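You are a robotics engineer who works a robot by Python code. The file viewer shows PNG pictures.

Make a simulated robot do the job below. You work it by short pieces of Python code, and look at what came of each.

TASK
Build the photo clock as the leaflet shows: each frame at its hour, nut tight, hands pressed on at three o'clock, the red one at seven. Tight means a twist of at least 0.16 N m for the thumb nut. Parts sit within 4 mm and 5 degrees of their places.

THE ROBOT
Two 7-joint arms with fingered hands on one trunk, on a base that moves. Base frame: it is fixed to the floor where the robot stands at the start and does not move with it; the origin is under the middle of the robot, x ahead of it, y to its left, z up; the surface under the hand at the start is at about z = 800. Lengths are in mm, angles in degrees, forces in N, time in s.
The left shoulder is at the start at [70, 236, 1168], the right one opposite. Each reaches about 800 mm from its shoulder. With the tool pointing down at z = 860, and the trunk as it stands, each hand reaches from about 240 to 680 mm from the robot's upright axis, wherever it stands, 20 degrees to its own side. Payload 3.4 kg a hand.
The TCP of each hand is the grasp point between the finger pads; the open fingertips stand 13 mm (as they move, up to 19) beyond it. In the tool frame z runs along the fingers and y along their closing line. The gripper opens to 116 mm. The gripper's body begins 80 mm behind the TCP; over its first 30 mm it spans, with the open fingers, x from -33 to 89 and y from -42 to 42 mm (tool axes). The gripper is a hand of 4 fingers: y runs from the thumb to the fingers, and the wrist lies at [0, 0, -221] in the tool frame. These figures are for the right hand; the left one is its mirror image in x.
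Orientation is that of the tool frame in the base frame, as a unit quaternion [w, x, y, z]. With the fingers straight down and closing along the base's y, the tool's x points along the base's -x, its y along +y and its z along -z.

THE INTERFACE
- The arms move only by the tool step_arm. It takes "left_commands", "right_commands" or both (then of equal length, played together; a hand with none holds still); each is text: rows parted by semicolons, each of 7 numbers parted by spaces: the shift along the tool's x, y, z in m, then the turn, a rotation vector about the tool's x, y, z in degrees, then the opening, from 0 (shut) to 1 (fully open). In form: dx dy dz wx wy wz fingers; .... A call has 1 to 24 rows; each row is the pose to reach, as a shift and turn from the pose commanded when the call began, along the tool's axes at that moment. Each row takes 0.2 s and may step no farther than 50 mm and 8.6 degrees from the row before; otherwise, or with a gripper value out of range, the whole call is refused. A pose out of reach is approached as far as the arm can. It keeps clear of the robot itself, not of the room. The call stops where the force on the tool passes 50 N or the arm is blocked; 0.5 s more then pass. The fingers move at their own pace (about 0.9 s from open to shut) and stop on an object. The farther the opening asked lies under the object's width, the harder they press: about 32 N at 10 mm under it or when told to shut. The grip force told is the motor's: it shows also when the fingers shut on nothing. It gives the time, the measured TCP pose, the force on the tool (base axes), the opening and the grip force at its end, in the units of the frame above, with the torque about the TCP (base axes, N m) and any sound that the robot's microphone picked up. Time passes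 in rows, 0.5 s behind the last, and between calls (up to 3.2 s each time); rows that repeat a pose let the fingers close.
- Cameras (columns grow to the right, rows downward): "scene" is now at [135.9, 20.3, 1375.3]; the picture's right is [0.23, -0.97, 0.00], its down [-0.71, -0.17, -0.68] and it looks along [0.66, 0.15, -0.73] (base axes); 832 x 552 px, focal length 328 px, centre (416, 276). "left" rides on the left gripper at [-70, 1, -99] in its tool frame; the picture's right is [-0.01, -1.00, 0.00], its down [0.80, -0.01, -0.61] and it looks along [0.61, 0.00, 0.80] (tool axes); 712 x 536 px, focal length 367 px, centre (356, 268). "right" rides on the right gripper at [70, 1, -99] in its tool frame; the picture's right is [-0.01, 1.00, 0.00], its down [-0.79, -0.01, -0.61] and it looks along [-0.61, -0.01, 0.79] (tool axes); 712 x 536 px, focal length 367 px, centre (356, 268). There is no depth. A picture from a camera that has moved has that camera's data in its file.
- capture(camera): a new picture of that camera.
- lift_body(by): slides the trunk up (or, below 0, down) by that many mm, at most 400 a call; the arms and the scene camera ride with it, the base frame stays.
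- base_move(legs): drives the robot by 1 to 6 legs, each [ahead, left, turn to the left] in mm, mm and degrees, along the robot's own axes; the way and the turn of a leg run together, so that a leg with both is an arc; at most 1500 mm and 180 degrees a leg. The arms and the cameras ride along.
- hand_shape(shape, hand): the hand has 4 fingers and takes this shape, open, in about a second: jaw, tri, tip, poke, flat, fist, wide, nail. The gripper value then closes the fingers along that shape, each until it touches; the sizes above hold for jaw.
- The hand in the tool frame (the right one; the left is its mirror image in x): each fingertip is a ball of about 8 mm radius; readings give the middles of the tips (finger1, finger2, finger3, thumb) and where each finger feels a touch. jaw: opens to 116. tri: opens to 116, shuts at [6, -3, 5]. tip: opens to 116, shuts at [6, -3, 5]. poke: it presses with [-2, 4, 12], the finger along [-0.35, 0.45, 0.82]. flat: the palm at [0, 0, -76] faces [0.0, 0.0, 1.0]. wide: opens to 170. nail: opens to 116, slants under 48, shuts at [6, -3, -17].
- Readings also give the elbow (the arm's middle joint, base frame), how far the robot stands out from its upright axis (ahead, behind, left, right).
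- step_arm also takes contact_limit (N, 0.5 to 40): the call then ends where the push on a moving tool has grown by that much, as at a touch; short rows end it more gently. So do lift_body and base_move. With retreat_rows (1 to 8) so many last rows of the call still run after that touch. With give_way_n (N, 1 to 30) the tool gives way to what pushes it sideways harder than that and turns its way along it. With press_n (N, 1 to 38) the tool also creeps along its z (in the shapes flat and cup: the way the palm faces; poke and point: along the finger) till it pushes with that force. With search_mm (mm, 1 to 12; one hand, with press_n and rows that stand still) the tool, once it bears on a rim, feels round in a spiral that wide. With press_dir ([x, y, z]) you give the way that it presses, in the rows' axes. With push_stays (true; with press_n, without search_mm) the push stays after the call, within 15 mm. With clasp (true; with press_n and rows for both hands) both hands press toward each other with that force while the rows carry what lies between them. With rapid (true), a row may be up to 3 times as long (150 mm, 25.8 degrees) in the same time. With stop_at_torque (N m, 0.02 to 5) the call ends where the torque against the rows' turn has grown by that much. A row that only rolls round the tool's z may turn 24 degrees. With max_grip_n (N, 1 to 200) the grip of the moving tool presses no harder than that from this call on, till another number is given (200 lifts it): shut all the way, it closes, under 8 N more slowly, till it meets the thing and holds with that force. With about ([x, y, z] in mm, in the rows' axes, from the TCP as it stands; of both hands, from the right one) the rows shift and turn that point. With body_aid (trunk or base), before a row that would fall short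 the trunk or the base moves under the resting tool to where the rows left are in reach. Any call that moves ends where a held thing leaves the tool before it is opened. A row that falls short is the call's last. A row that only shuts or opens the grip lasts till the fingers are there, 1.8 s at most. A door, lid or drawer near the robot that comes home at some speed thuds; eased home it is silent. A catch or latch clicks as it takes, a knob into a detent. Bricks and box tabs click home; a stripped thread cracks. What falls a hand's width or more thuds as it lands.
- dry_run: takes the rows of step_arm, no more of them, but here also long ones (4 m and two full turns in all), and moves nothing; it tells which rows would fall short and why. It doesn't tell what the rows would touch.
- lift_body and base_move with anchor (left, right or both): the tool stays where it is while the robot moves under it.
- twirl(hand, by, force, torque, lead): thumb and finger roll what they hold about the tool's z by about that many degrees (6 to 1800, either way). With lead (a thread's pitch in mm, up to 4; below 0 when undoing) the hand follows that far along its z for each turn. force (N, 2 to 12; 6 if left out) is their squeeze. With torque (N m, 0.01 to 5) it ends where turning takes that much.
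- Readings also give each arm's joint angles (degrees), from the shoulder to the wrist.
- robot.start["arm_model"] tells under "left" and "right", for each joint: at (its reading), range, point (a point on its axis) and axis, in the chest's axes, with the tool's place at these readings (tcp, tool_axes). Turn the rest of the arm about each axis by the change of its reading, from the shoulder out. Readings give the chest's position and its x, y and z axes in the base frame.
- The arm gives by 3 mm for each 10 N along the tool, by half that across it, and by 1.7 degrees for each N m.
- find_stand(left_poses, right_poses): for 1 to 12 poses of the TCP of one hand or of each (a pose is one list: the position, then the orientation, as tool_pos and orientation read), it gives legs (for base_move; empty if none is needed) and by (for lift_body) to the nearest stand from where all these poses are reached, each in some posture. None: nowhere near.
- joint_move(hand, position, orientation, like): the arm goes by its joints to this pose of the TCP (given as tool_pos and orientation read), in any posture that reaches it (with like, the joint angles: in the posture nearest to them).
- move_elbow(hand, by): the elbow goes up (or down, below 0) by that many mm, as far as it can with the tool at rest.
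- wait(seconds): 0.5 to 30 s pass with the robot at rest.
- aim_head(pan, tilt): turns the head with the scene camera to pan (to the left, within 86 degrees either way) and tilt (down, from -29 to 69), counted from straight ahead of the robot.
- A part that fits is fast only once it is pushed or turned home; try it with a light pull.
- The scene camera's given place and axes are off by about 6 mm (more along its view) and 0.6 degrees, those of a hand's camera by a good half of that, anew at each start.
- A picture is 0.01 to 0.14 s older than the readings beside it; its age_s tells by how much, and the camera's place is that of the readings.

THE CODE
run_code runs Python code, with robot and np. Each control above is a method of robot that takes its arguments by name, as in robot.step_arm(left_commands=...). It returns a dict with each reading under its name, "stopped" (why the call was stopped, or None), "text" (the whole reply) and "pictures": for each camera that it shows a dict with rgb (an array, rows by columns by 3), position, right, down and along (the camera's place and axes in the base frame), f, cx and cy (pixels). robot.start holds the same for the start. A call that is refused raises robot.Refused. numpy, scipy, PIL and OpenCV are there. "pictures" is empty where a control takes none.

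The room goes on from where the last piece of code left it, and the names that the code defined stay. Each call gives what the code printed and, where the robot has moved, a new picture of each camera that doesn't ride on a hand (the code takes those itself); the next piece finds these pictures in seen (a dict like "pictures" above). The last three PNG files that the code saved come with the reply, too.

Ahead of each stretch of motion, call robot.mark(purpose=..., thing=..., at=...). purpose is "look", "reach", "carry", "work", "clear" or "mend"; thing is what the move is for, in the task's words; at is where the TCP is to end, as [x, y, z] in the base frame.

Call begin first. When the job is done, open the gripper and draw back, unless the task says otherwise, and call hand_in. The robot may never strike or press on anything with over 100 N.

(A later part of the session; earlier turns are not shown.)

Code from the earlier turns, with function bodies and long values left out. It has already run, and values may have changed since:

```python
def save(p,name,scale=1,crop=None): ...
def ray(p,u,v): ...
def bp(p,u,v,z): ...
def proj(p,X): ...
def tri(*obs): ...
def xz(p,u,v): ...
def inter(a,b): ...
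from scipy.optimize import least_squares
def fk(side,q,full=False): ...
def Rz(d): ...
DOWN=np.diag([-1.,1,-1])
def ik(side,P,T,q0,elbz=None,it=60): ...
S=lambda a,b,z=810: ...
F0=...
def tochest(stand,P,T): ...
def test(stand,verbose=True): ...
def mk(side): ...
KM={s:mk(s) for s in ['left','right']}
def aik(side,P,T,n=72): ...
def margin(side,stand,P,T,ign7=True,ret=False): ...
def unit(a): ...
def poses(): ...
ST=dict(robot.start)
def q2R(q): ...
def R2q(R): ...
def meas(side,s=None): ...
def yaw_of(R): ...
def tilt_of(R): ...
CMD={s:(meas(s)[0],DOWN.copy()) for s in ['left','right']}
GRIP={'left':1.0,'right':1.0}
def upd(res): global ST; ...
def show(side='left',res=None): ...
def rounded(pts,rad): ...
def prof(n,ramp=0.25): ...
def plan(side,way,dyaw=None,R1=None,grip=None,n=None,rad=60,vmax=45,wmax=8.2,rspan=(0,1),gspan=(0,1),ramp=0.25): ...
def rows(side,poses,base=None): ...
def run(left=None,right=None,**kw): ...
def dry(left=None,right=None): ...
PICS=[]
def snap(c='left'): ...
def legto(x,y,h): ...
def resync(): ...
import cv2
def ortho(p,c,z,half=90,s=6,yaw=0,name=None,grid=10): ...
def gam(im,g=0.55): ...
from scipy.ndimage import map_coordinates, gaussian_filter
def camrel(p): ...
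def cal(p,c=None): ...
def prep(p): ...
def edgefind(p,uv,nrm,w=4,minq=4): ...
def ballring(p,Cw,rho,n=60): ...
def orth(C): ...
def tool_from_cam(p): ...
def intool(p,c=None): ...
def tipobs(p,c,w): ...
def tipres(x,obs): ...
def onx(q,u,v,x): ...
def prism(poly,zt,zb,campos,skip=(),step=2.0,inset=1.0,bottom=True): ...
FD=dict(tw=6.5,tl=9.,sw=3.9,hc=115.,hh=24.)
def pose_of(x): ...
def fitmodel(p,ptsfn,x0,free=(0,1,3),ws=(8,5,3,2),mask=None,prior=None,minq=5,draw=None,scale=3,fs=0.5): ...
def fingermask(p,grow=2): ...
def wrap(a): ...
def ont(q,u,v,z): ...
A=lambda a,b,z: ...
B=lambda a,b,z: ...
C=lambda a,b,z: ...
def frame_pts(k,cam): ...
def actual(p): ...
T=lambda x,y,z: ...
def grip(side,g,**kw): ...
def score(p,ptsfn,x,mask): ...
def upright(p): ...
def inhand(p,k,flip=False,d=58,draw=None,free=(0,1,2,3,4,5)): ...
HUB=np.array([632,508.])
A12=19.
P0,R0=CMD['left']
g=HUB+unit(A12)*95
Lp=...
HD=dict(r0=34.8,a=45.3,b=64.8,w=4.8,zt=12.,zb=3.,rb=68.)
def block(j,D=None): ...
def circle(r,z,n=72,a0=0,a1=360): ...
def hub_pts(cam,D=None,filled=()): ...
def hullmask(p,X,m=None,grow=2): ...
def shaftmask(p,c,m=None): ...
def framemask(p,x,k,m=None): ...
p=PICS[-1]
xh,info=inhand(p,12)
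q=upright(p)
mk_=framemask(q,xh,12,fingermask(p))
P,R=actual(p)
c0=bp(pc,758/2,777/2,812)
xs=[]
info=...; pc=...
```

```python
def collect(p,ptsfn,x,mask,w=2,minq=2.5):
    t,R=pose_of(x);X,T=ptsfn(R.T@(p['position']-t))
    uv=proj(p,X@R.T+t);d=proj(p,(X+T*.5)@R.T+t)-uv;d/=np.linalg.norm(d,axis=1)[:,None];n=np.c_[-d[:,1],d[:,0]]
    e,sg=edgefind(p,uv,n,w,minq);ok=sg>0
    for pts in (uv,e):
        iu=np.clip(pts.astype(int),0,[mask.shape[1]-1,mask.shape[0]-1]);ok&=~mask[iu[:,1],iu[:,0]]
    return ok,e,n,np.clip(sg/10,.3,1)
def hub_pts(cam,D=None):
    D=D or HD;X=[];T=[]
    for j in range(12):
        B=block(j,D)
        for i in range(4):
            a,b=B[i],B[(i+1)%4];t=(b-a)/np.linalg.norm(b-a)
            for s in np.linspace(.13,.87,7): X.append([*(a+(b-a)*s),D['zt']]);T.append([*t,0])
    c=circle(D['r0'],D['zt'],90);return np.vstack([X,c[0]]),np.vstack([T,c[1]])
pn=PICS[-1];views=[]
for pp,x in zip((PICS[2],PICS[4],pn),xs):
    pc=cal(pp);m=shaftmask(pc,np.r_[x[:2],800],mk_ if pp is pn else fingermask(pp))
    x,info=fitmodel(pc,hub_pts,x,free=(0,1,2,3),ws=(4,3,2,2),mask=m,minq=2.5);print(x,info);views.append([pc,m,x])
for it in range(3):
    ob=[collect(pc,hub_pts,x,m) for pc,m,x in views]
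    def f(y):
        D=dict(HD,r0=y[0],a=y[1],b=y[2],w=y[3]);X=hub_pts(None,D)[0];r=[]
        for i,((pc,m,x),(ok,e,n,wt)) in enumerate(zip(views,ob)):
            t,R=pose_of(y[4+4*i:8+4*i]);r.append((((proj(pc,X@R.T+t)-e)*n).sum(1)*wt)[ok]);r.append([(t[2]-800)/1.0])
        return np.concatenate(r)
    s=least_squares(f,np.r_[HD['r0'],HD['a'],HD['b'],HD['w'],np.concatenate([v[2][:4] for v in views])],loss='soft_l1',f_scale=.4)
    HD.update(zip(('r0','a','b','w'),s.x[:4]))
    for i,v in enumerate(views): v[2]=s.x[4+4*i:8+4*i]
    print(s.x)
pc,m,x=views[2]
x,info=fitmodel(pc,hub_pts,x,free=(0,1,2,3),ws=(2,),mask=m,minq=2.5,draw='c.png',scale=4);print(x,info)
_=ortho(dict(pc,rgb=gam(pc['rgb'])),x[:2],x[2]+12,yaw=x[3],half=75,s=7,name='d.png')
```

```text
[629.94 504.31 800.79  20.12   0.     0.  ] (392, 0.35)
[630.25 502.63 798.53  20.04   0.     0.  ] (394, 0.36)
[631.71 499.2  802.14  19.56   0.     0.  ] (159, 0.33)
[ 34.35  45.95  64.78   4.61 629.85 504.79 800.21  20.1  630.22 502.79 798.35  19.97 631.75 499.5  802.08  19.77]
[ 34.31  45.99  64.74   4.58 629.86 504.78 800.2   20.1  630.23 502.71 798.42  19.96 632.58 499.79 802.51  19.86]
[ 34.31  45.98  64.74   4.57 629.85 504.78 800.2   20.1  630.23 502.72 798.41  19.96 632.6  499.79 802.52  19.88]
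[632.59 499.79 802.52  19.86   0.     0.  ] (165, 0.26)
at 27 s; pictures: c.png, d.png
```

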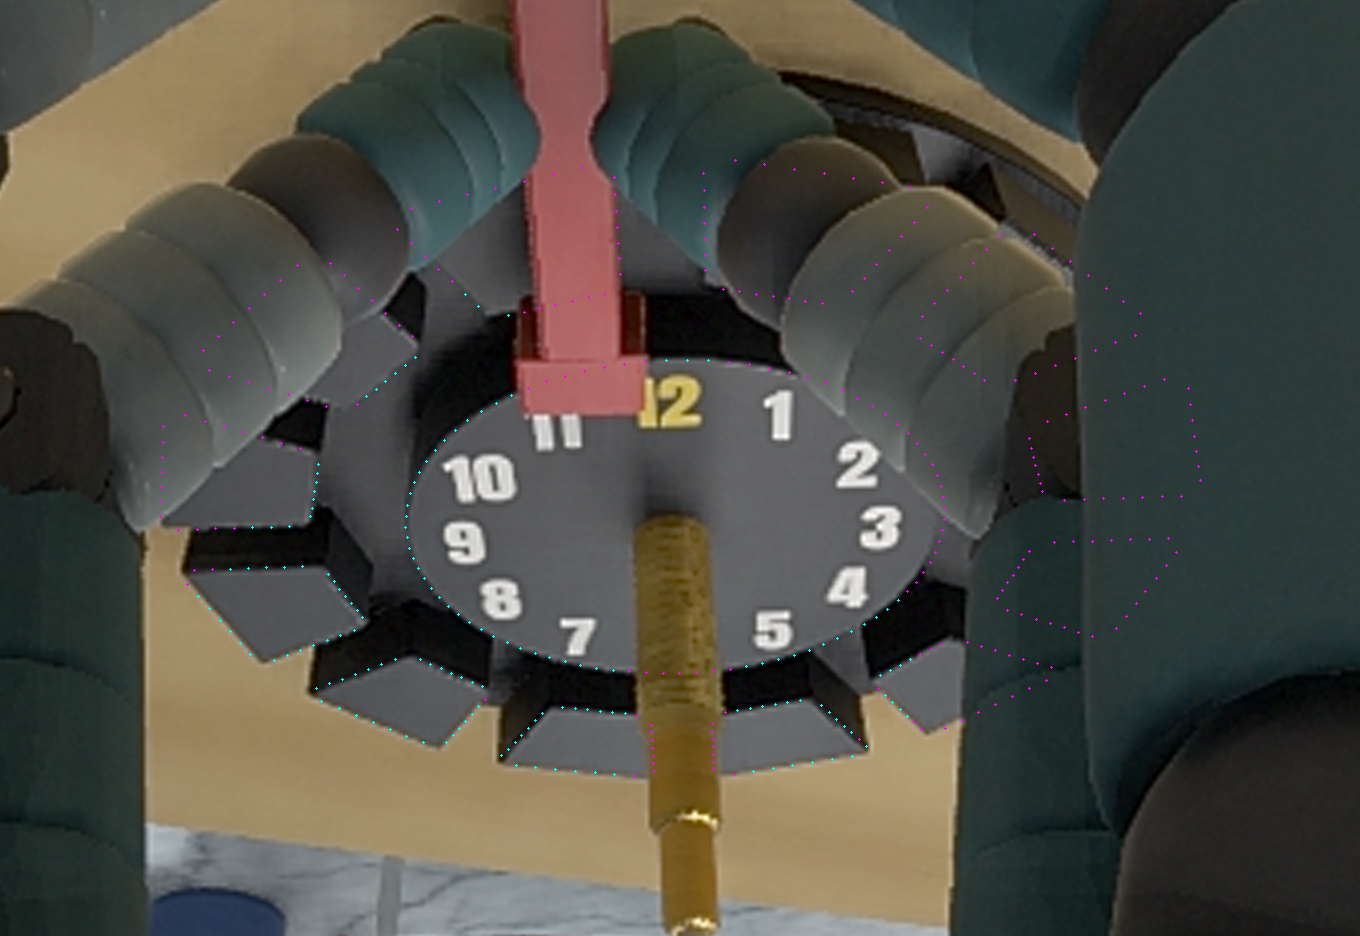

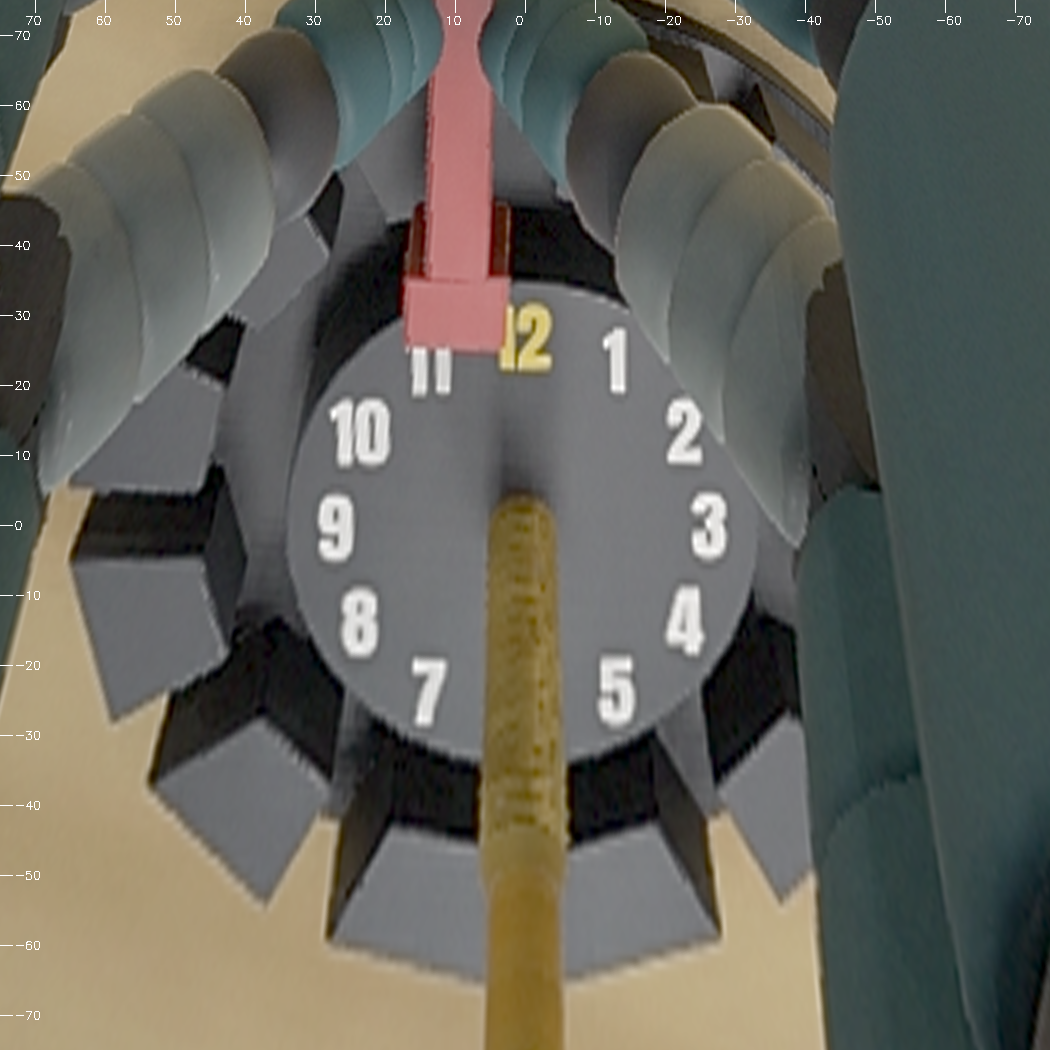

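```python
HUBX=np.array([632.6,499.8,802.0,19.9]);RT=35.6;DONE=[]
def seated(k,hx): return np.r_[hx[:2]+unit(hx[3]-30*k)*RT,hx[2]-0.0,hx[3]-30*k]
def fithub(p,m=None,draw=None,search=3,zs=1.5):
    prep(p);pc=cal(p);m=fingermask(p) if m is None else m
    m=shaftmask(pc,HUBX[:3],m)
    for j in DONE: m=framemask(pc,seated(j,HUBX),j,m)
    rg=np.arange(-search,search+.1,1.5)
    best=max(((score(pc,hub_pts,HUBX+[i,j,0,a],m),HUBX+[i,j,0,a]) for i in rg for j in rg for a in (-1.5,0,1.5)),key=lambda b:b[0])
    return fitmodel(pc,hub_pts,best[1],free=(0,1,2,3),ws=(4,3,2,2,2),mask=m,minq=2.5,draw=draw,scale=4,prior={2:zs})
def align(p,k,flip=False,d=58,draw=None,search=3):
    xh,i1=inhand(p,k,flip,d);m=framemask(upright(p),xh,k,fingermask(p))
    hx,i2=fithub(p,m,draw,search);P,R=actual(p);U=R@DOWN
    t,Rf=pose_of(xh);tw=P+U@t;Rw=U@Rf;fy=np.degrees(np.arctan2(Rw[1,0],Rw[0,0]))
    ty=hx[3]-30*k;dy=wrap(ty-fy);ref=tw+Rw@[18,0,3]
    want=np.r_[hx[:2]+unit(ty)*(RT+18),hx[2]+3]
    e=Rz(-ty)@(ref-want)
    dP=(want-Rz(dy)@(ref-P))-P
    print('held',xh,i1,'hub',hx,i2,'\n  off: radial %.2f side %.2f high %.2f yaw %.2f pitch %.2f'%(*e,-dy,np.degrees(np.arcsin(Rw[2,0]))),'tool',P,'dP',dP)
    return dict(dP=dP,dy=dy,e=e,hx=hx,xh=xh)
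a=align(pn,12)
P0,R0=CMD['left']
run(plan('left',[P0+[a['dP'][0],a['dP'][1],-1.5]],dyaw=a['dy'],n=3));show()
p=snap();a=align(p,12,draw='c.png')
```

```text
held [-57.71  -2.79 -13.26   3.02   0.04  -0.13] (138, 0.26) hub [632.53 499.78 802.48  19.86   0.     0.  ] (165, 0.27) 
  off: radial 6.37 side 8.17 high 13.13 yaw -1.06 pitch -0.18 tool [723.93 540.41 828.78] dP [ -3.46  -9.15 -13.13]
t 28.7 stopped: None | pos [720.  529.9 826. ] yaw 16.68 tilt 0.36 F [0.9, 0.3, -0.2] T [0.03, 0.02, 0.0] w 3.9 g 14.1
   q [64.9, 103.8, -87.5, 77.7, -79.1, 70.3, -81.0] elbow [438.6, 463.0, 1147.4] chest [228.2, -0.7, 1131.0] tips [[-18.6, 10.7, 4.0], [19.4, 9.5, 4.4], [18.7, -8.6, 3.7], [-19.3, -8.4, 4.4]]
    {'left_touch': [[-19.1, 5.7, 3.1], [17.4, 4.3, 4.1], [19.4, -3.7, 4.2], [-19.3, -2.7, 3.6]], "left joints allow a turn about the tool's z of": [90.0, -250.0]}
held [-57.75  -2.22 -13.2    2.56   0.06  -0.19] (145, 0.23) hub [633.3  499.77 801.08  19.9    0.     0.  ] (159, 0.28) 
  off: radial 0.18 side -0.69 high 12.71 yaw -0.65 pitch -0.26 tool [721.83 530.2  826.86] dP [ -0.55   1.02 -12.71]
at 29 s; pictures: scene, c.png
```

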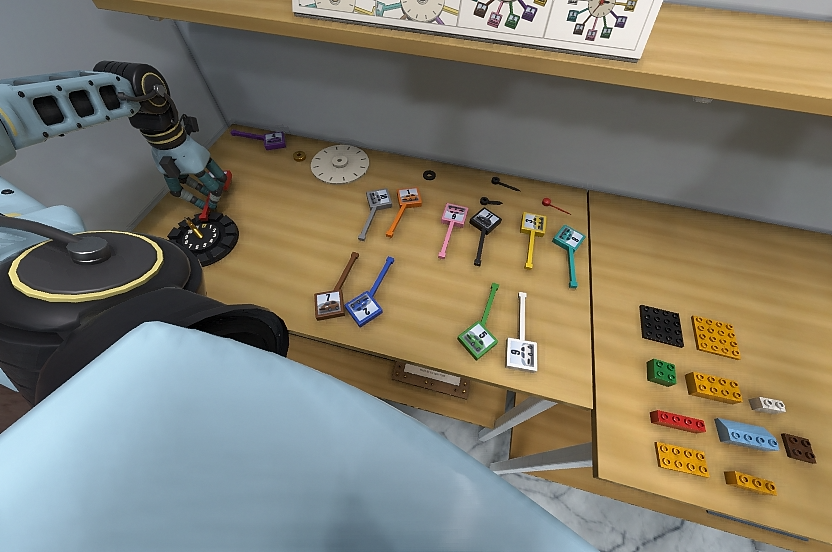

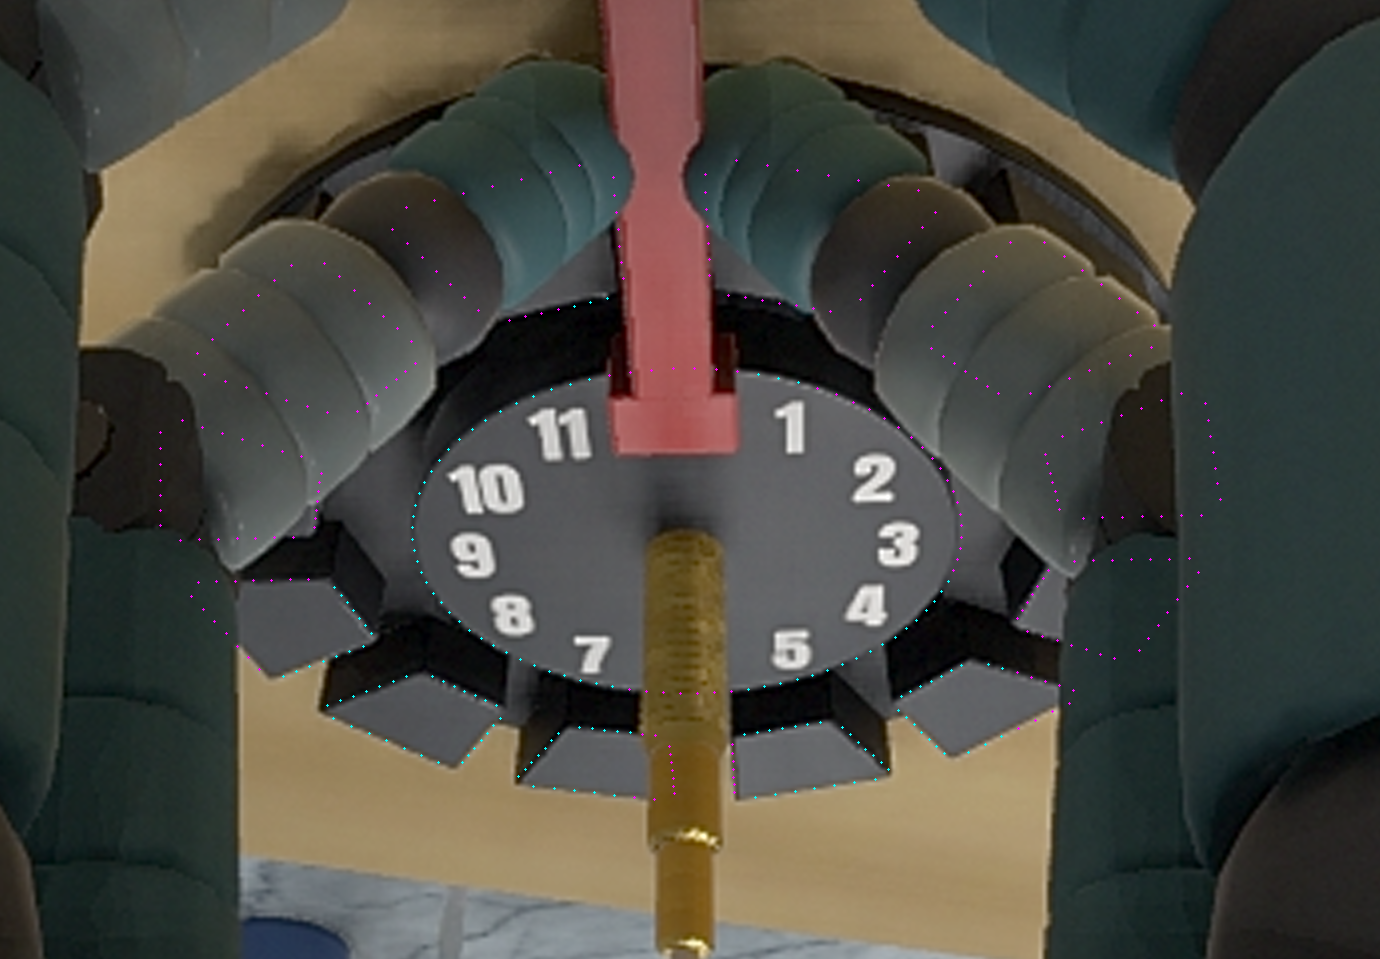

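```python
def lower(a,extra=1.5,lim=3):
    P0,R0=CMD['left'];h=-a['dP'][2];R1=Rz(a['dy'])@R0;xy=np.r_[a['dP'][:2],0];g=GRIP['left']
    z0=max(0,h-12.5);zs=[z0*.5,z0]+list(np.arange(z0+2,h+extra-.5,2.6))+[h+extra]
    seq=[(P0+xy-[0,0,z],R1,g) for z in zs]
    res=run(seq,contact_limit=lim)
    if res['stopped']:
        n=int(res['stopped'].split('row ')[1].split()[0]);P=meas('left')[0]
        CMD['left']=(np.r_[seq[-1][0][:2],np.clip(P[2],seq[n-1][0][2],seq[0][0][2])],R1)
    return res
lower(a);show()
p=snap();a=align(p,12,draw='c.png')
```

```text
t 30.8 stopped: None | pos [718.8 530.7 813.1] yaw 17.49 tilt 0.34 F [-0.6, 0.1, 1.4] T [-0.03, -0.02, -0.01] w 4.0 g 13.9
   q [64.0, 102.9, -89.1, 76.6, -78.1, 68.0, -80.8] elbow [441.7, 462.0, 1145.1] chest [227.9, -0.9, 1131.0] tips [[-18.2, 10.4, 3.9], [19.4, 9.5, 4.4], [18.7, -8.6, 3.7], [-19.3, -8.4, 4.4]]
    {'left_touch': [[-19.1, 5.3, 4.4], [17.7, 4.1, 3.5], [18.9, -3.6, 4.0], [-19.3, -3.1, 3.9]], "left joints allow a turn about the tool's z of": [90.0, -250.0]}
held [-57.7   -1.94 -13.39   2.46  -0.33   0.88] (143, 0.26) hub [632.14 499.02 802.18  19.66   0.     0.  ] (171, 0.27) 
  off: radial -1.49 side 0.74 high -1.06 yaw 0.32 pitch 0.01 tool [718.53 530.39 814.19] dP [ 1.73 -0.4   1.06]
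at 31 s; pictures: scene, c.png
```

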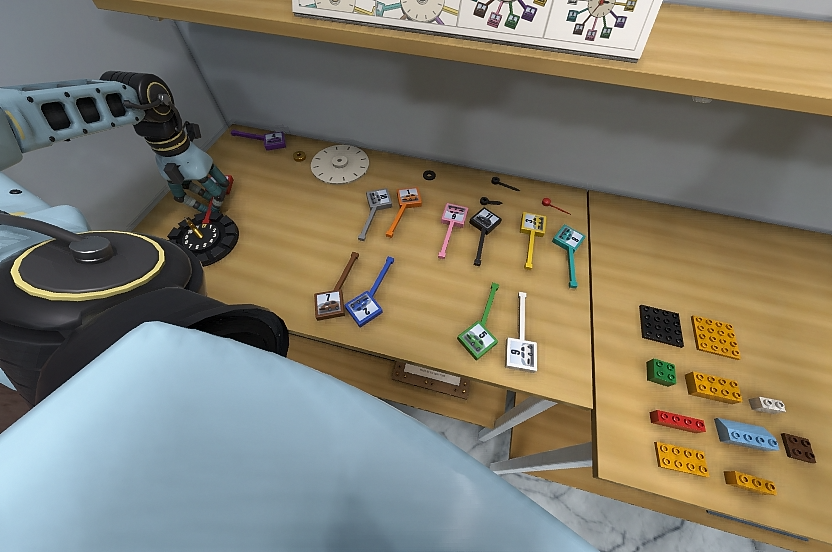

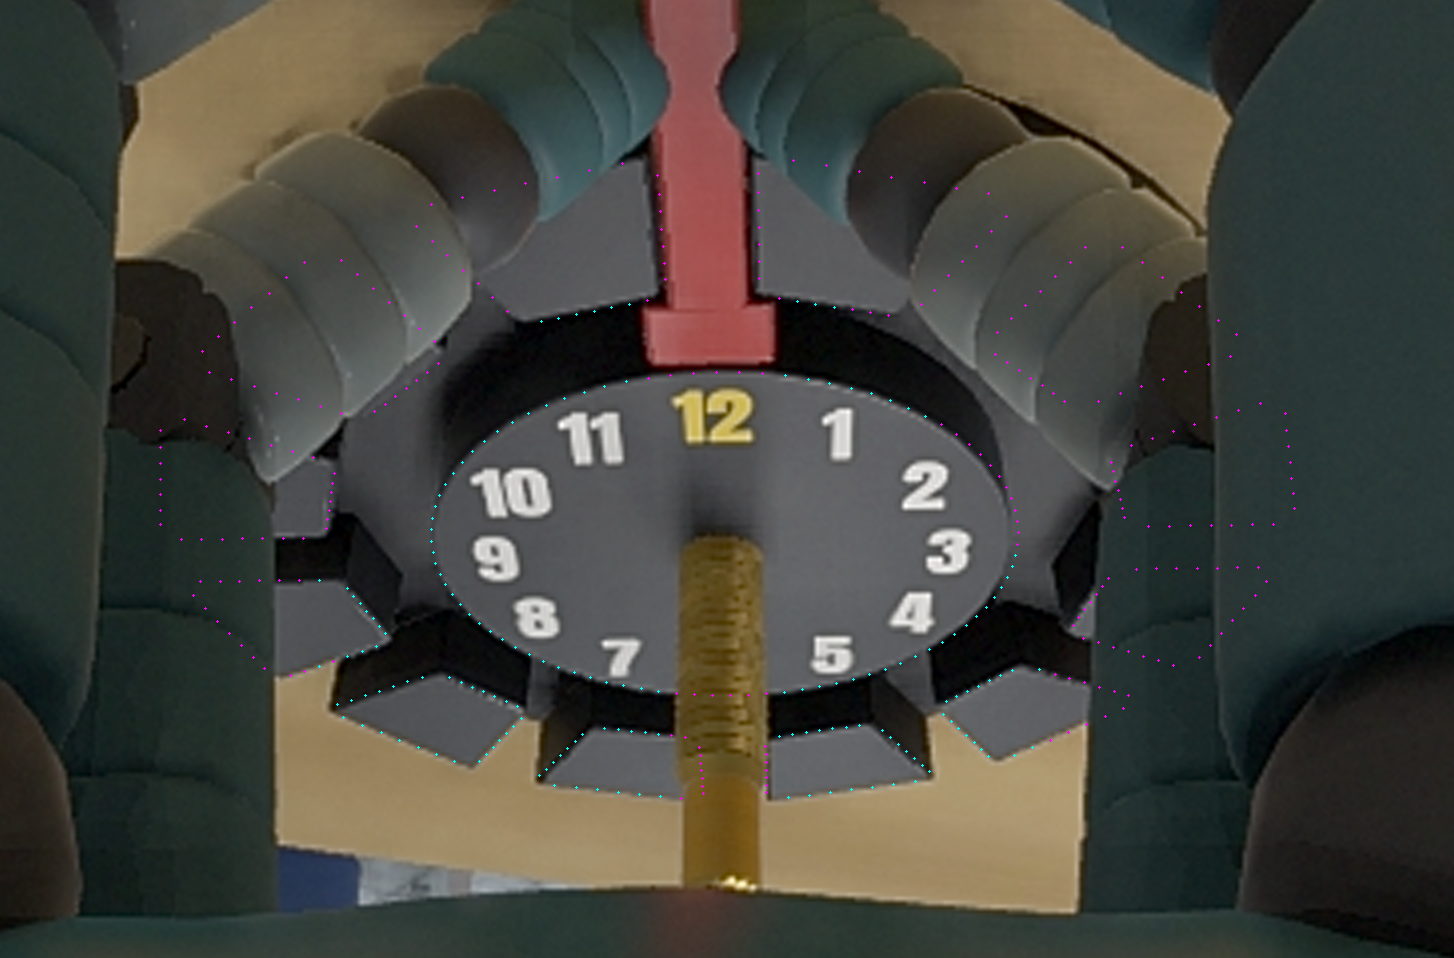

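```python
for kk in ('r0','a','b','w'): HD[kk]*=1.008
a=align(PICS[-1],12)
HUBX=np.array([632.0,499.3,800.8,19.8])
def stand(): 
    c=ST['chest position'];x,y,h=ST['robot x, y, heading'];return (x,y,h,c[2])
def predq(side,P,T,dz=0):
    st=stand();Pc,Tc=tochest(st,P,T);s=aik(side,Pc,Tc,120)
    if s is None: return None
    Q,E=s;rg=KM[side]['rng'];ok=((Q[:,:6]>=rg[:6,0])&(Q[:,:6]<=rg[:6,1])).all(1)&(Q[:,5]>0)&(Q[:,4]<0)
    if not ok.any(): return None
    i=np.argmin(np.where(ok,abs(E[:,2]-dz),1e9));return np.round(Q[i]).astype(int),np.round(Rz(st[2])@E[i]+[st[0],st[1],st[3]]).astype(int)
# frames as the right camera saw them at the start, else from the scene camera
FR={}
prs=dict(p_right,cam='right');prep(prs)
for k in [1,2,3,5,6,7,8,9,11,10]:
    e,h=F0[k];u=(h-e)/np.linalg.norm(h-e);yw=np.degrees(np.arctan2(u[1],u[0]));e=e-u*4.5+[5,-8];fn=lambda c:frame_pts(k,c)
    if k==10: FR[k]=np.r_[e,800,yw];continue
    best=max(((score(prs,fn,[e[0]+i,e[1]+j,800,yw+b],None),[e[0]+i,e[1]+j,800,yw+b]) for i in range(-8,9,2) for j in range(-8,9,2) for b in (-3,0,3)),key=lambda b:b[0])
    x,info=fitmodel(prs,fn,best[1],ws=(2,2));FR[k]=x[:4];print(k,x[:4],info,np.round(x[:2]-e,1))
def gd(k): return 58 if k%3==0 else 54.5
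for k in [1,2,3,5,6,7,8,9,10,11]:
    f=FR[k];g=np.r_[f[:2]+unit(f[3])*gd(k),814];s=seated(k,HUBX);h=np.r_[s[:2]+unit(s[3])*gd(k),814]
    print(k,g,predq('left',g,Rz(f[3])@DOWN,-40),predq('left',h,Rz(s[3])@DOWN,10))
```

```text
held [-57.7   -1.94 -13.39   2.46  -0.33   0.88] (143, 0.26) hub [630.98 498.62 801.45  19.65   0.     0.  ] (170, 0.27) 
  off: radial -0.27 side 0.73 high -0.33 yaw 0.33 pitch 0.01 tool [718.53 530.39 814.19] dP [ 0.58 -0.82  0.33]
1 [732.36 146.32 800.    -5.36] (230, 0.31) [-3.1 -7.5]
2 [684.11 125.04 800.   172.27] (266, 0.2) [-5.1 -6.9]
3 [ 727.84 -128.55  800.     -0.59] (229, 0.58) [ 0.2 -5.6]
5 [679.2  -73.42 800.   172.57] (189, 0.21) [-2.3 -5.6]
6 [707.26  34.69 800.    -2.01] (271, 0.21) [-3.8 -5.5]
7 [676.93 193.31 800.   176.46] (252, 0.22) [-5.  -9.4]
8 [ 707.39 -210.73  800.      4.2 ] (256, 0.36) [ 0.3 -6.2]
9 [ 668.49 -122.4   800.   -176.03] (173, 0.33) [-7.1 -5.9]
11 [708.02 -34.05 800.     0.17] (206, 0.38) [-4.4 -5.4]
1 [786.62 141.22 814.  ] (array([  71,   63,  -83,   96, -100,   81,  -42]), array([ 583,  366, 1087])) (array([ 68, 103, -91,  86, -83,  68, -98]), array([ 433,  467, 1144]))
2 [630.11 132.37 814.  ] (array([  56,   77,  -76,  133, -108,   81,  159]), array([ 532,  418, 1089])) (array([  79,  107,  -99,   99,  -90,   70, -119]), array([ 412,  471, 1137]))
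3 [ 785.84 -129.15  814.  ] (array([ 82,  11, -97,  56, -92,  79, -25]), array([ 633,  131, 1093])) (array([  79,  113, -100,  111,  -93,   70, -142]), array([ 382,  474, 1143]))
5 [625.15 -66.37 814.  ] (array([  82,   33,  -99,  110, -101,   80, -179]), array([ 640,  233, 1095])) (array([  85,  134, -107,  124,  -99,   71,  152]), array([ 286,  462, 1138]))
6 [765.22  32.66 814.  ] (array([ 80,  47, -93,  94, -98,  80, -24]), array([ 623,  299, 1094])) (array([  83,  140, -107,  121,  -97,   69,  112]), array([ 257,  451, 1145]))
7 [622.53 196.67 814.  ] (array([ -42,   83,   22,  137, -109,   80,  151]), array([ 467,  454, 1096])) (array([  85,  139, -107,  112,  -94,   71,   73]), array([ 261,  452, 1138]))
8 [ 761.75 -206.74  814.  ] (array([  82,   -9, -100,   32,  -86,   79,  -24]), array([ 592,   43, 1092])) (array([  85,  133, -106,   99,  -90,   70,   36]), array([ 289,  463, 1137]))
9 [ 610.63 -126.42  814.  ] (array([  82,   20,  -98,  100, -100,   81, -165]), array([ 640,  173, 1089])) (array([  83,  123, -105,   86,  -85,   69,    2]), array([ 335,  473, 1139]))
10 [766.91 203.2  814.  ] (array([  59,   74,  -72,  103, -100,   81,  -41]), array([ 544,  408, 1088])) (array([  79,  113, -103,   77,  -80,   69,  -28]), array([ 383,  474, 1140]))
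11 [762.52 -33.89 814.  ] (array([ 80,  35, -94,  85, -97,  80, -18]), array([ 638,  241, 1090])) (array([  76,  106, -100,   74,  -79,   69,  -55]), array([ 418,  470, 1139]))
at 31 s; pictures: none, as the robot has not moved
```

```python
OPEN=0.2;ZH=831.
def gpose(f,k,flip): return np.r_[f[:2]+unit(f[3])*gd(k),814.],f[3]+180*flip
def turn_to(side,P,yaw):
    """the turn about the vertical that brings the last joint to its value at the goal"""
    R0=CMD[side][1];d=wrap(yaw-yaw_of(R0));pq=predq(side,np.array(P,float),Rz(yaw)@DOWN,-20)
    q0=predq(side,CMD[side][0],R0,-20)
    if pq is None or q0 is None: return d
    q7=ST[side+'_joint angles'][6]
    S0=Rz(stand()[2])@KM[side]['S']+[*stand()[:2],0]
    def fa(q,W): return np.degrees(np.arctan2(*(W[:2]-q[1][:2])[::-1]))
    est=q7+d-wrap(fa(pq,np.array(P))-fa(q0,CMD[side][0]))
    return d+360*round((pq[0][6]-est)/360)
def release(g=OPEN,n=2):
    P,R=CMD['left'];g0=GRIP['left'];GRIP['left']=g;return [(P,R,g)]*n
def look_frame(k,draw='a.png',search=6):
    p=snap();prep(p);pc=cal(p);fm=fingermask(p);fn=lambda c:frame_pts(k,c);f=FR[k];rg=np.arange(-search,search+.1,1.5)
    mid=f[:2]+unit(f[3])*60
    best=max(((score(pc,fn,[*(mid+[i,j]-unit(f[3]+b)*60),800,f[3]+b],fm),[*(mid+[i,j]-unit(f[3]+b)*60),800,f[3]+b]) for i in rg for j in rg for b in (-3,-1.5,0,1.5,3)),key=lambda b:b[0])
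    x,info=fitmodel(pc,fn,best[1],free=(0,1,2,3),ws=(5,4,3,2,2),mask=fm,draw=draw,prior={2:1.5},scale=2);P,R=actual(p)
    print('frame',k,x[:4],info,'moved',x[:4]-f,'tool',P,'yaw %.2f'%yaw_of(R),'cmd',CMD['left'][0]);return x[:4],P,R,info
robot.mark(purpose="clear",thing="frame 12",at=[719,531,835])
P0,R0=CMD['left'];seq=release();run(seq);DONE.append(12);show()
g,yw=gpose(FR[1],1,False)
robot.mark(purpose="reach",thing="frame 1",at=g.tolist())
dy=turn_to('left',g,yw);print(dy)
Lp=plan('left',[P0+[0,0,30],(735,380,842),(g[0]-12,g[1]+60,836),(g[0],g[1],ZH)],dyaw=dy,rad=[22,80,40],rspan=(0.25,0.95))
print(len(Lp),dry(Lp)[:200]);run(Lp);show()
o=look_frame(1)
```

```text
t 32.5 stopped: None | pos [717.7 529.6 812.6] yaw 17.49 tilt 0.46 F [-0.1, -0.3, -0.7] T [0.0, -0.03, -0.02] w 19.6 g 0.1
   q [63.9, 102.7, -89.2, 76.4, -78.0, 68.0, -80.8] elbow [444.6, 462.1, 1144.5] chest [228.2, -1.0, 1131.0] tips [[-19.5, 12.9, 2.4], [19.2, 13.0, 2.2], [19.0, -13.0, 3.7], [-18.8, -15.5, 2.9]]
    {'left_mean force': [-0.14, -0.21, 1.45], 'right_mean force': [0.1, -0.04, 0.0], "left joints allow a turn about the tool's z of": [90.0, -250.0]}
-22.915336777300894
12 every row is in reach
left fingertips at the last pose, as now bent (base frame): [[807.0, 152.0, 827.0], [769.0, 156.0, 827.0], [767.0, 130.0, 827.0], [804.0, 124.0, 827.0]]
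t 36.2 stopped: None | pos [786.6 141.3 830.6] yaw -5.27 tilt 0.34 F [-0.4, 0.0, 1.2] T [-0.03, -0.01, 0.02] w 23.8 g 0.1
   q [69.0, 64.3, -77.8, 98.1, -99.6, 84.6, -41.7] elbow [583.6, 368.8, 1084.0] chest [230.1, -1.2, 1133.0] tips [[-18.8, 20.0, 3.4], [19.2, 19.9, 5.0], [19.2, -20.2, 5.4], [-19.7, -19.4, 4.6]]
    {"left joints allow a turn about the tool's z of": [130.0, -210.0]}
frame 1 [733.54 147.81 799.75  -5.42] (164, 0.25) moved [ 1.18  1.49 -0.25 -0.05] tool [787.59 141.14 830.33] yaw -5.30 cmd [786.62 141.22 831.  ]
at 36 s; pictures: scene, a.png
```

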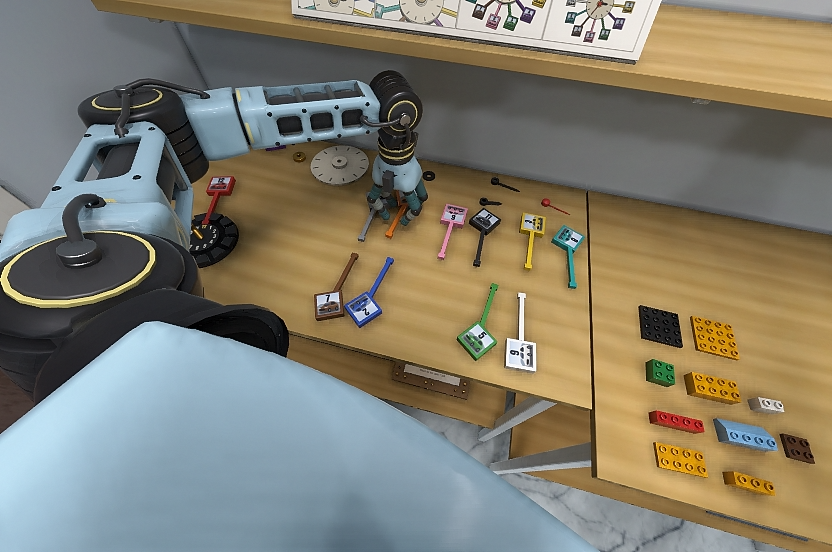

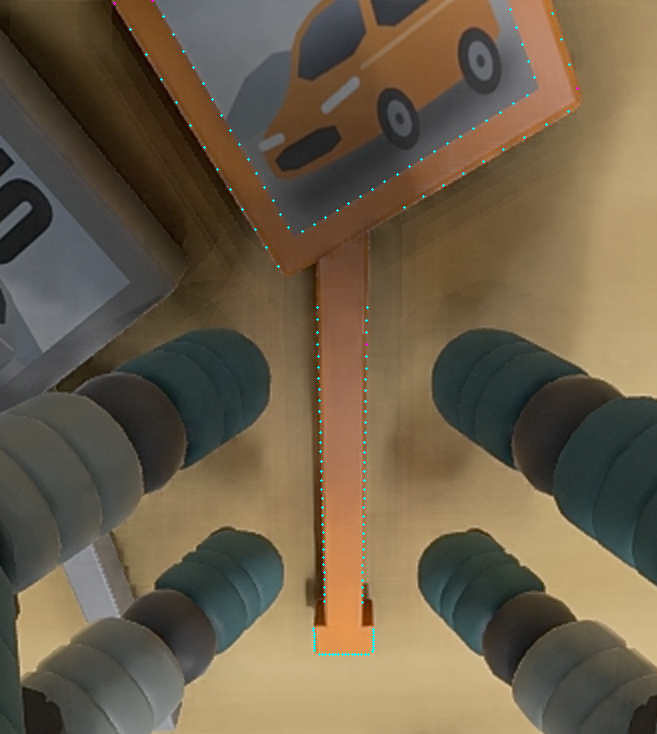

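```python
def descend(k,flip,o):
    f,P,R,info=o;FR[k]=f.copy();g,yw=gpose(f,k,flip);g[2]=f[2]+14.0
    dP=g-P;dy=wrap(yw-yaw_of(R));P0,R0=CMD['left'];R1=Rz(dy)@R0;h=-dP[2]
    n=max(3,int(np.ceil(h/4.6)));seq=[(P0+np.r_[dP[:2]*min(1,(i+1)/1.5),-h*(i+1)/n],Rz(dy*min(1,(i+1)/1.5))@R0,GRIP['left']) for i in range(n)]
    res=run(seq,contact_limit=3)
    if res['stopped']: CMD['left']=(np.r_[seq[-1][0][:2],meas('left')[0][2]],R1)
    f2,P,R,info=look_frame(k,None,search=3);U=Rz(-f2[3]);e=U@(P-np.r_[f2[:2],f2[2]]);e[0]-=gd(k);e[2]-=14
    print('  grasp off (along, side, up)',e,'yaw',wrap(yaw_of(R)-f2[3]-180*flip));FR[k]=f2
    return (not res['stopped'] or e[2]<1) and abs(e[0])<2.5 and abs(e[1])<3 and e[2]<1.6 and info[0]>90 and info[1]<0.6
def close(k,flip,N=14):
    grip('left',0.0,max_grip_n=N);p=snap();xh,info=inhand(p,k,flip,gd(k),draw='b.png')
    print('held',xh,info,'w',ST['left_gripper_width'],'touch',ST.get('left_touch'));return xh
def hover_pose(k,xh,up=13.5):
    s=seated(k,HUBX);yw=s[3]-xh[3];P=np.r_[s[:2]-(Rz(yw)@np.r_[xh[:2],0])[:2],HUBX[2]-xh[2]+up];return P,yw
if descend(1,False,o):
    xh=close(1,False)
show()
```

```text
frame 1 [734.56 149.46 799.4   -5.48] (166, 0.27) moved [ 1.03  1.65 -0.35 -0.07] tool [788.43 143.82 813.1 ] yaw -5.37 cmd [786.82 142.75 814.43]
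  grasp off (along, side, up) [-0.34 -0.47 -0.3 ] yaw 0.1149331026604159
held [-53.79  -0.7  -14.21   1.11  -0.4   -0.03] (138, 0.24) w 3.3 touch [[-20.0, 6.1, 6.9], [17.7, 5.8, 7.8], [17.5, -6.7, 7.5], [-18.7, -7.1, 10.5]]
t 38.4 stopped: None | pos [787.5 142.4 814.5] yaw -5.39 tilt 0.34 F [-0.2, -0.4, 3.2] T [-0.03, -0.02, -0.01] w 3.3 g 4.9
   q [67.3, 63.9, -78.5, 97.2, -100.7, 82.4, -42.1] elbow [586.6, 367.3, 1082.4] chest [229.7, -1.5, 1133.0] tips [[-18.4, 12.3, 4.8], [18.8, 11.2, 5.1], [19.3, -11.0, 6.0], [-18.6, -9.9, 4.6]]
    {'left_mean force': [0.05, -0.22, 1.49], 'left_touch': [[-20.0, 6.1, 6.9], [17.7, 5.8, 7.8], [17.5, -6.7, 7.5], [-18.7, -7.1, 10.5]], 'right_mean force': [-0.03, -0.02, 0.04], "left joints allow a turn about the tool's z of": [130.0, -210.0]}
at 38 s; pictures: scene, b.png
```

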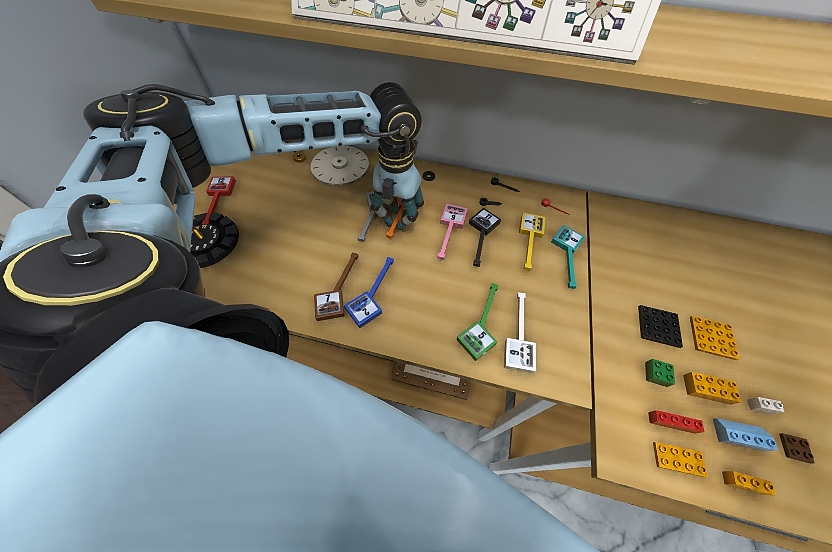

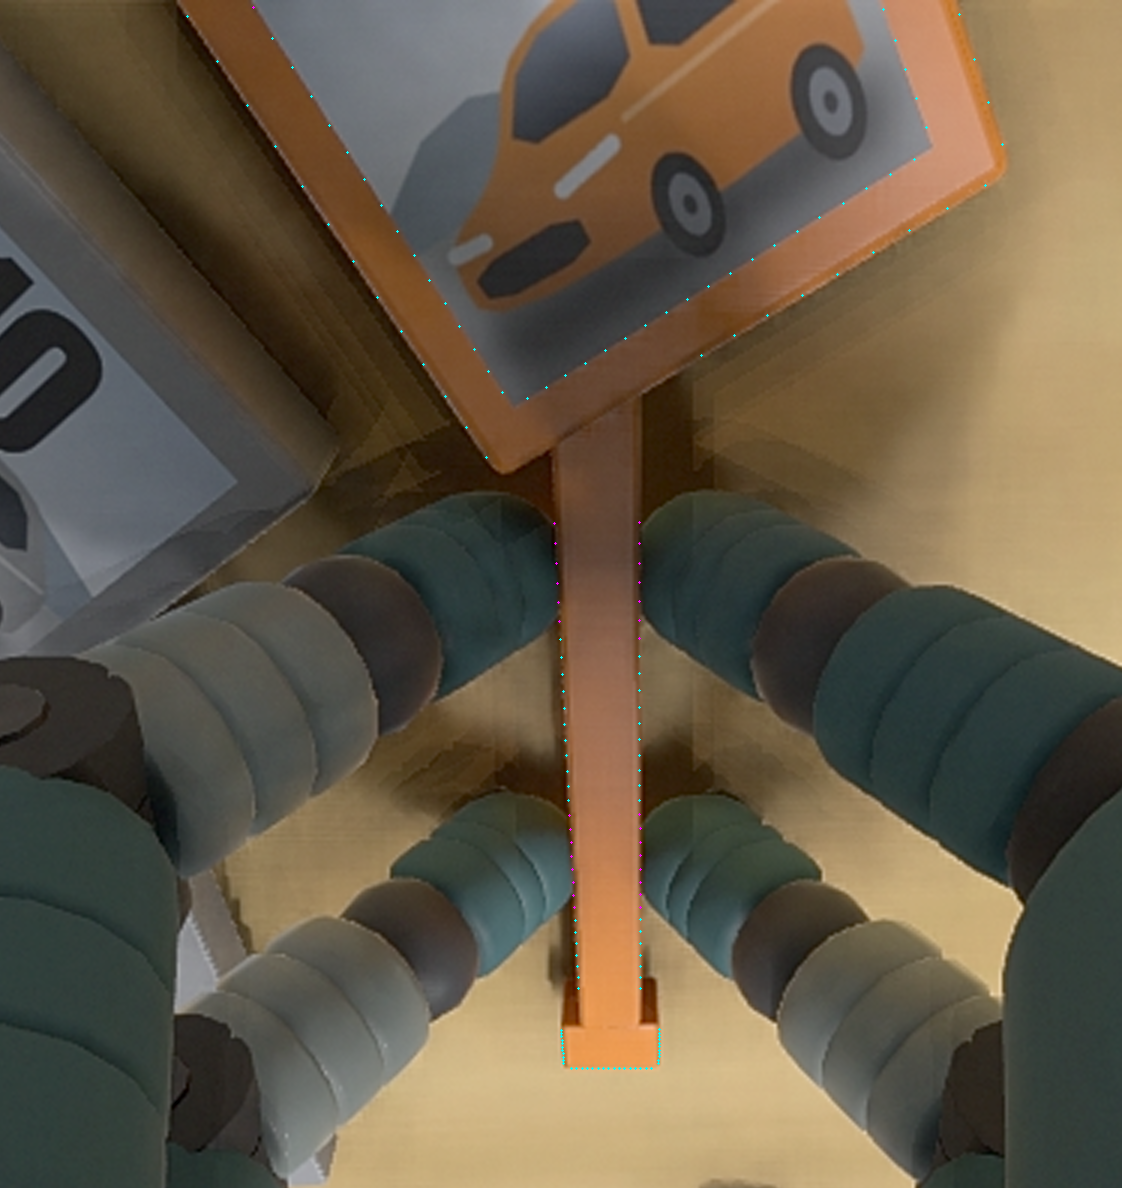

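```python
def carry(k,flip,xh,via,rad,rspan=(0.12,0.92),lift=24):
    P,yw=hover_pose(k,xh);P0,R0=CMD['left'];dy=turn_to('left',P,yw)
    robot.mark(purpose="carry",thing="frame %d"%k,at=[*P[:2].tolist(),814.])
    Lp=plan('left',[P0+[0,0,lift]]+via(P)+[P],dyaw=dy,rad=rad,rspan=rspan)
    t=dry(Lp);print('turn %.1f'%dy,len(Lp),t.split('\n')[0])
    if not t.startswith('every row is in reach'): print(t);return None
    run(Lp);show();p=snap();return align(p,k,flip,gd(k),draw='c.png')
a=carry(1,False,xh,lambda P:[(745,290,842),(P[0],P[1]-25,838)],[18,100,20])
```

```text
turn -5.8 10 every row is in reach
t 41.9 stopped: None | pos [721.5 483.7 828.5] yaw -11.48 tilt 0.26 F [-0.1, -0.3, -0.6] T [-0.01, 0.04, -0.02] w 5.0 g 13.1
   q [65.3, 105.2, -86.5, 87.6, -82.3, 70.2, -100.0] elbow [434.2, 462.8, 1149.7] chest [229.4, -0.7, 1130.6] tips [[-19.5, 10.2, 4.7], [19.2, 8.4, 3.5], [19.5, -8.7, 4.6], [-18.5, -9.2, 3.2]]
    {'left_touch': [[-18.8, 4.5, 3.8], [19.0, 4.7, 3.8], [19.3, -3.6, 3.1], [-19.4, -3.0, 3.4]], "left joints allow a turn about the tool's z of": [70.0, -270.0]}
held [-53.67  -0.53 -13.12   0.81  -0.35  -0.2 ] (129, 0.18) hub [628.94 499.36 799.96  20.09   0.     0.  ] (137, 0.27) 
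  off: radial 4.13 side 0.65 high 15.25 yaw -0.74 pitch 0.18 tool [720.98 483.25 828.11] dP [ -4.09   0.53 -15.25]
at 42 s; pictures: scene, c.png
```

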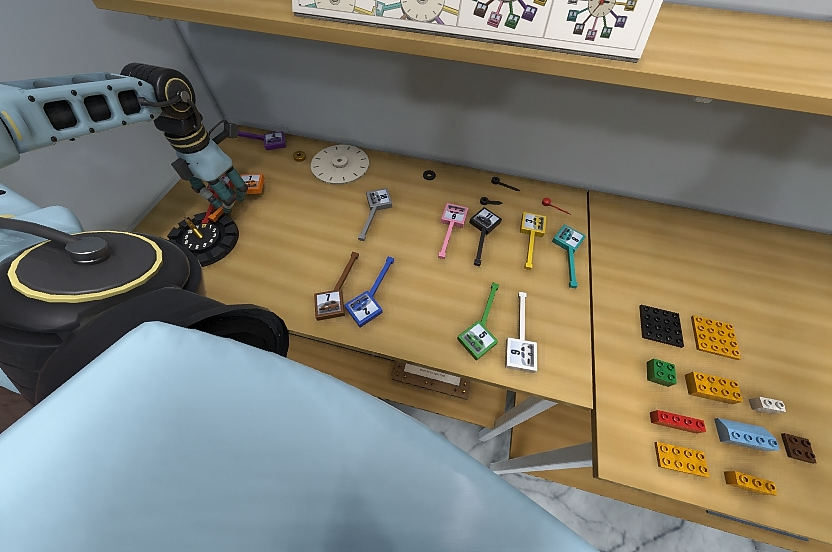

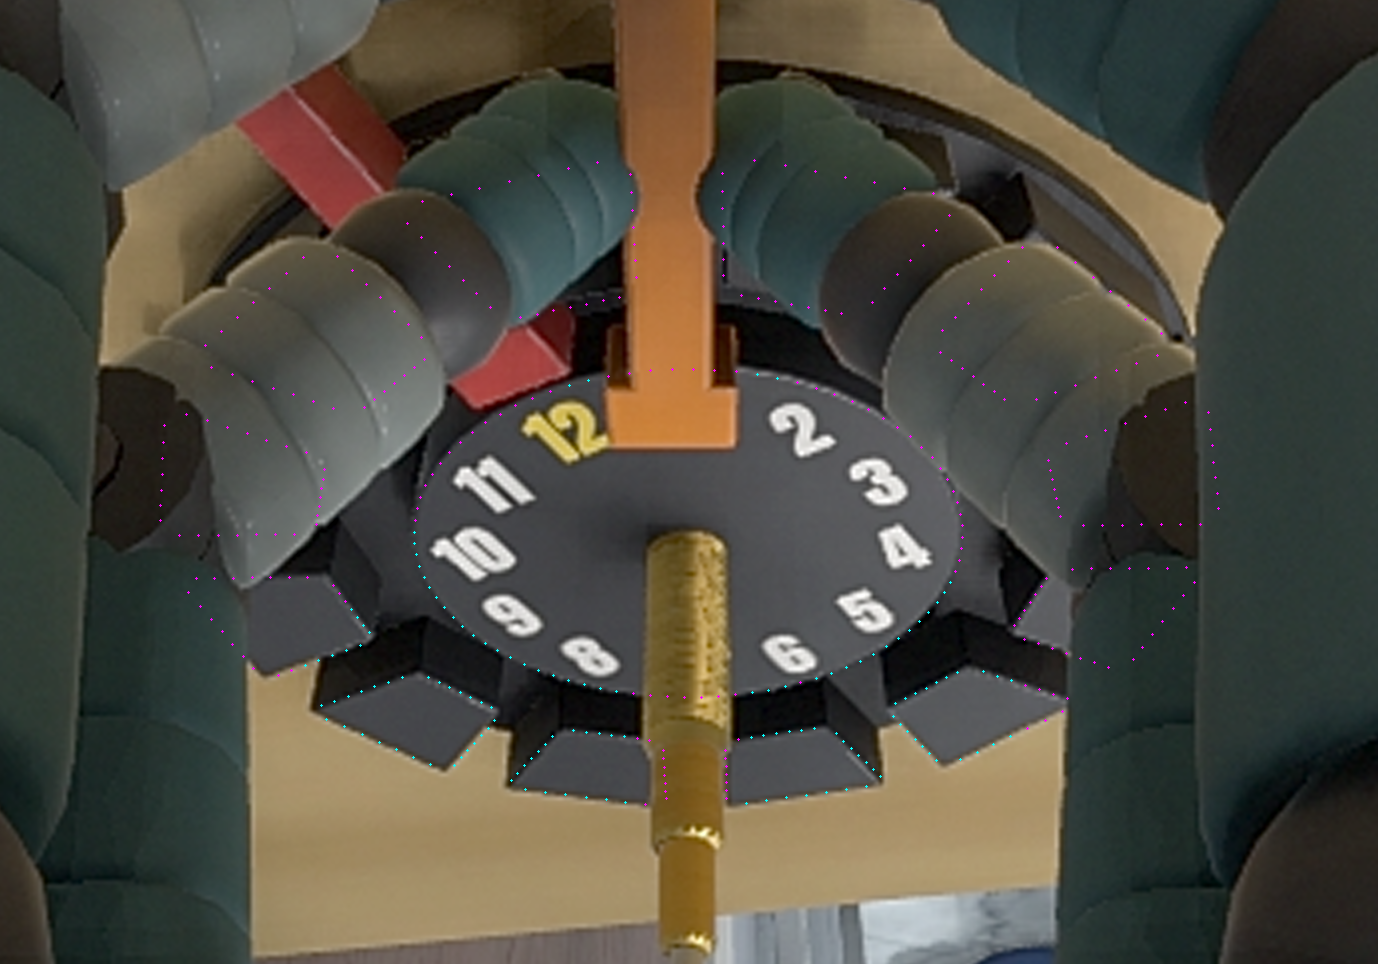

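```python
print([(p['id'],p['cam']) for p in PICS])
near=[p for p in PICS if p['cam']=='left' and np.linalg.norm(actual(p)[0][:2]-[720,510])<40]
for p in near:
    k=12 if p is not near[-1] else 1
    xh,_=inhand(p,k,False,gd(k));pc=cal(p);m=framemask(upright(p),xh,k,fingermask(p));m=shaftmask(pc,HUBX[:3],m)
    if k==1: m=framemask(pc,seated(12,HUBX),12,m)
    D0=list(DONE);DONE[:]=[] if k==12 else D0;x,info=fithub(p,m);DONE[:]=D0
    x6,info6=fitmodel(pc,hub_pts,x,free=range(6),ws=(2,2,2),mask=m,minq=2.5);print(p['id'],x[:4],info,x6,info6)
p=near[2];pc=cal(p)
_=ortho(dict(pc,rgb=gam(pc['rgb'])),np.array([630.98,498.62])+unit(19.65)*48,813.45,yaw=19.65,half=22,s=22,name='d.png',grid=2)
```

```text
[(0, 'scene'), (1, 'scene'), (2, 'left'), (3, 'scene'), (4, 'left'), (5, 'left'), (6, 'left'), (7, 'left'), (8, 'left'), (9, 'left'), (10, 'left'), (11, 'left'), (12, 'left'), (13, 'left'), (14, 'left'), (15, 'left'), (16, 'left'), (17, 'left')]
11 [631.28 499.32 801.61  19.86] (165, 0.27) [630.   499.05 800.67  20.08   0.53   0.09] (167, 0.22)
12 [632.08 499.39 800.22  19.9 ] (161, 0.28) [630.68 499.06 799.18  20.     0.58   0.13] (159, 0.22)
13 [630.89 498.61 801.4   19.66] (170, 0.27) [628.64 498.16 800.02  20.13   0.7   -0.03] (175, 0.24)
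17 [628.94 499.36 799.96  20.09] (137, 0.27) [628.49 499.52 799.38  20.2    0.51   0.32] (135, 0.21)
at 42 s; pictures: d.png
```

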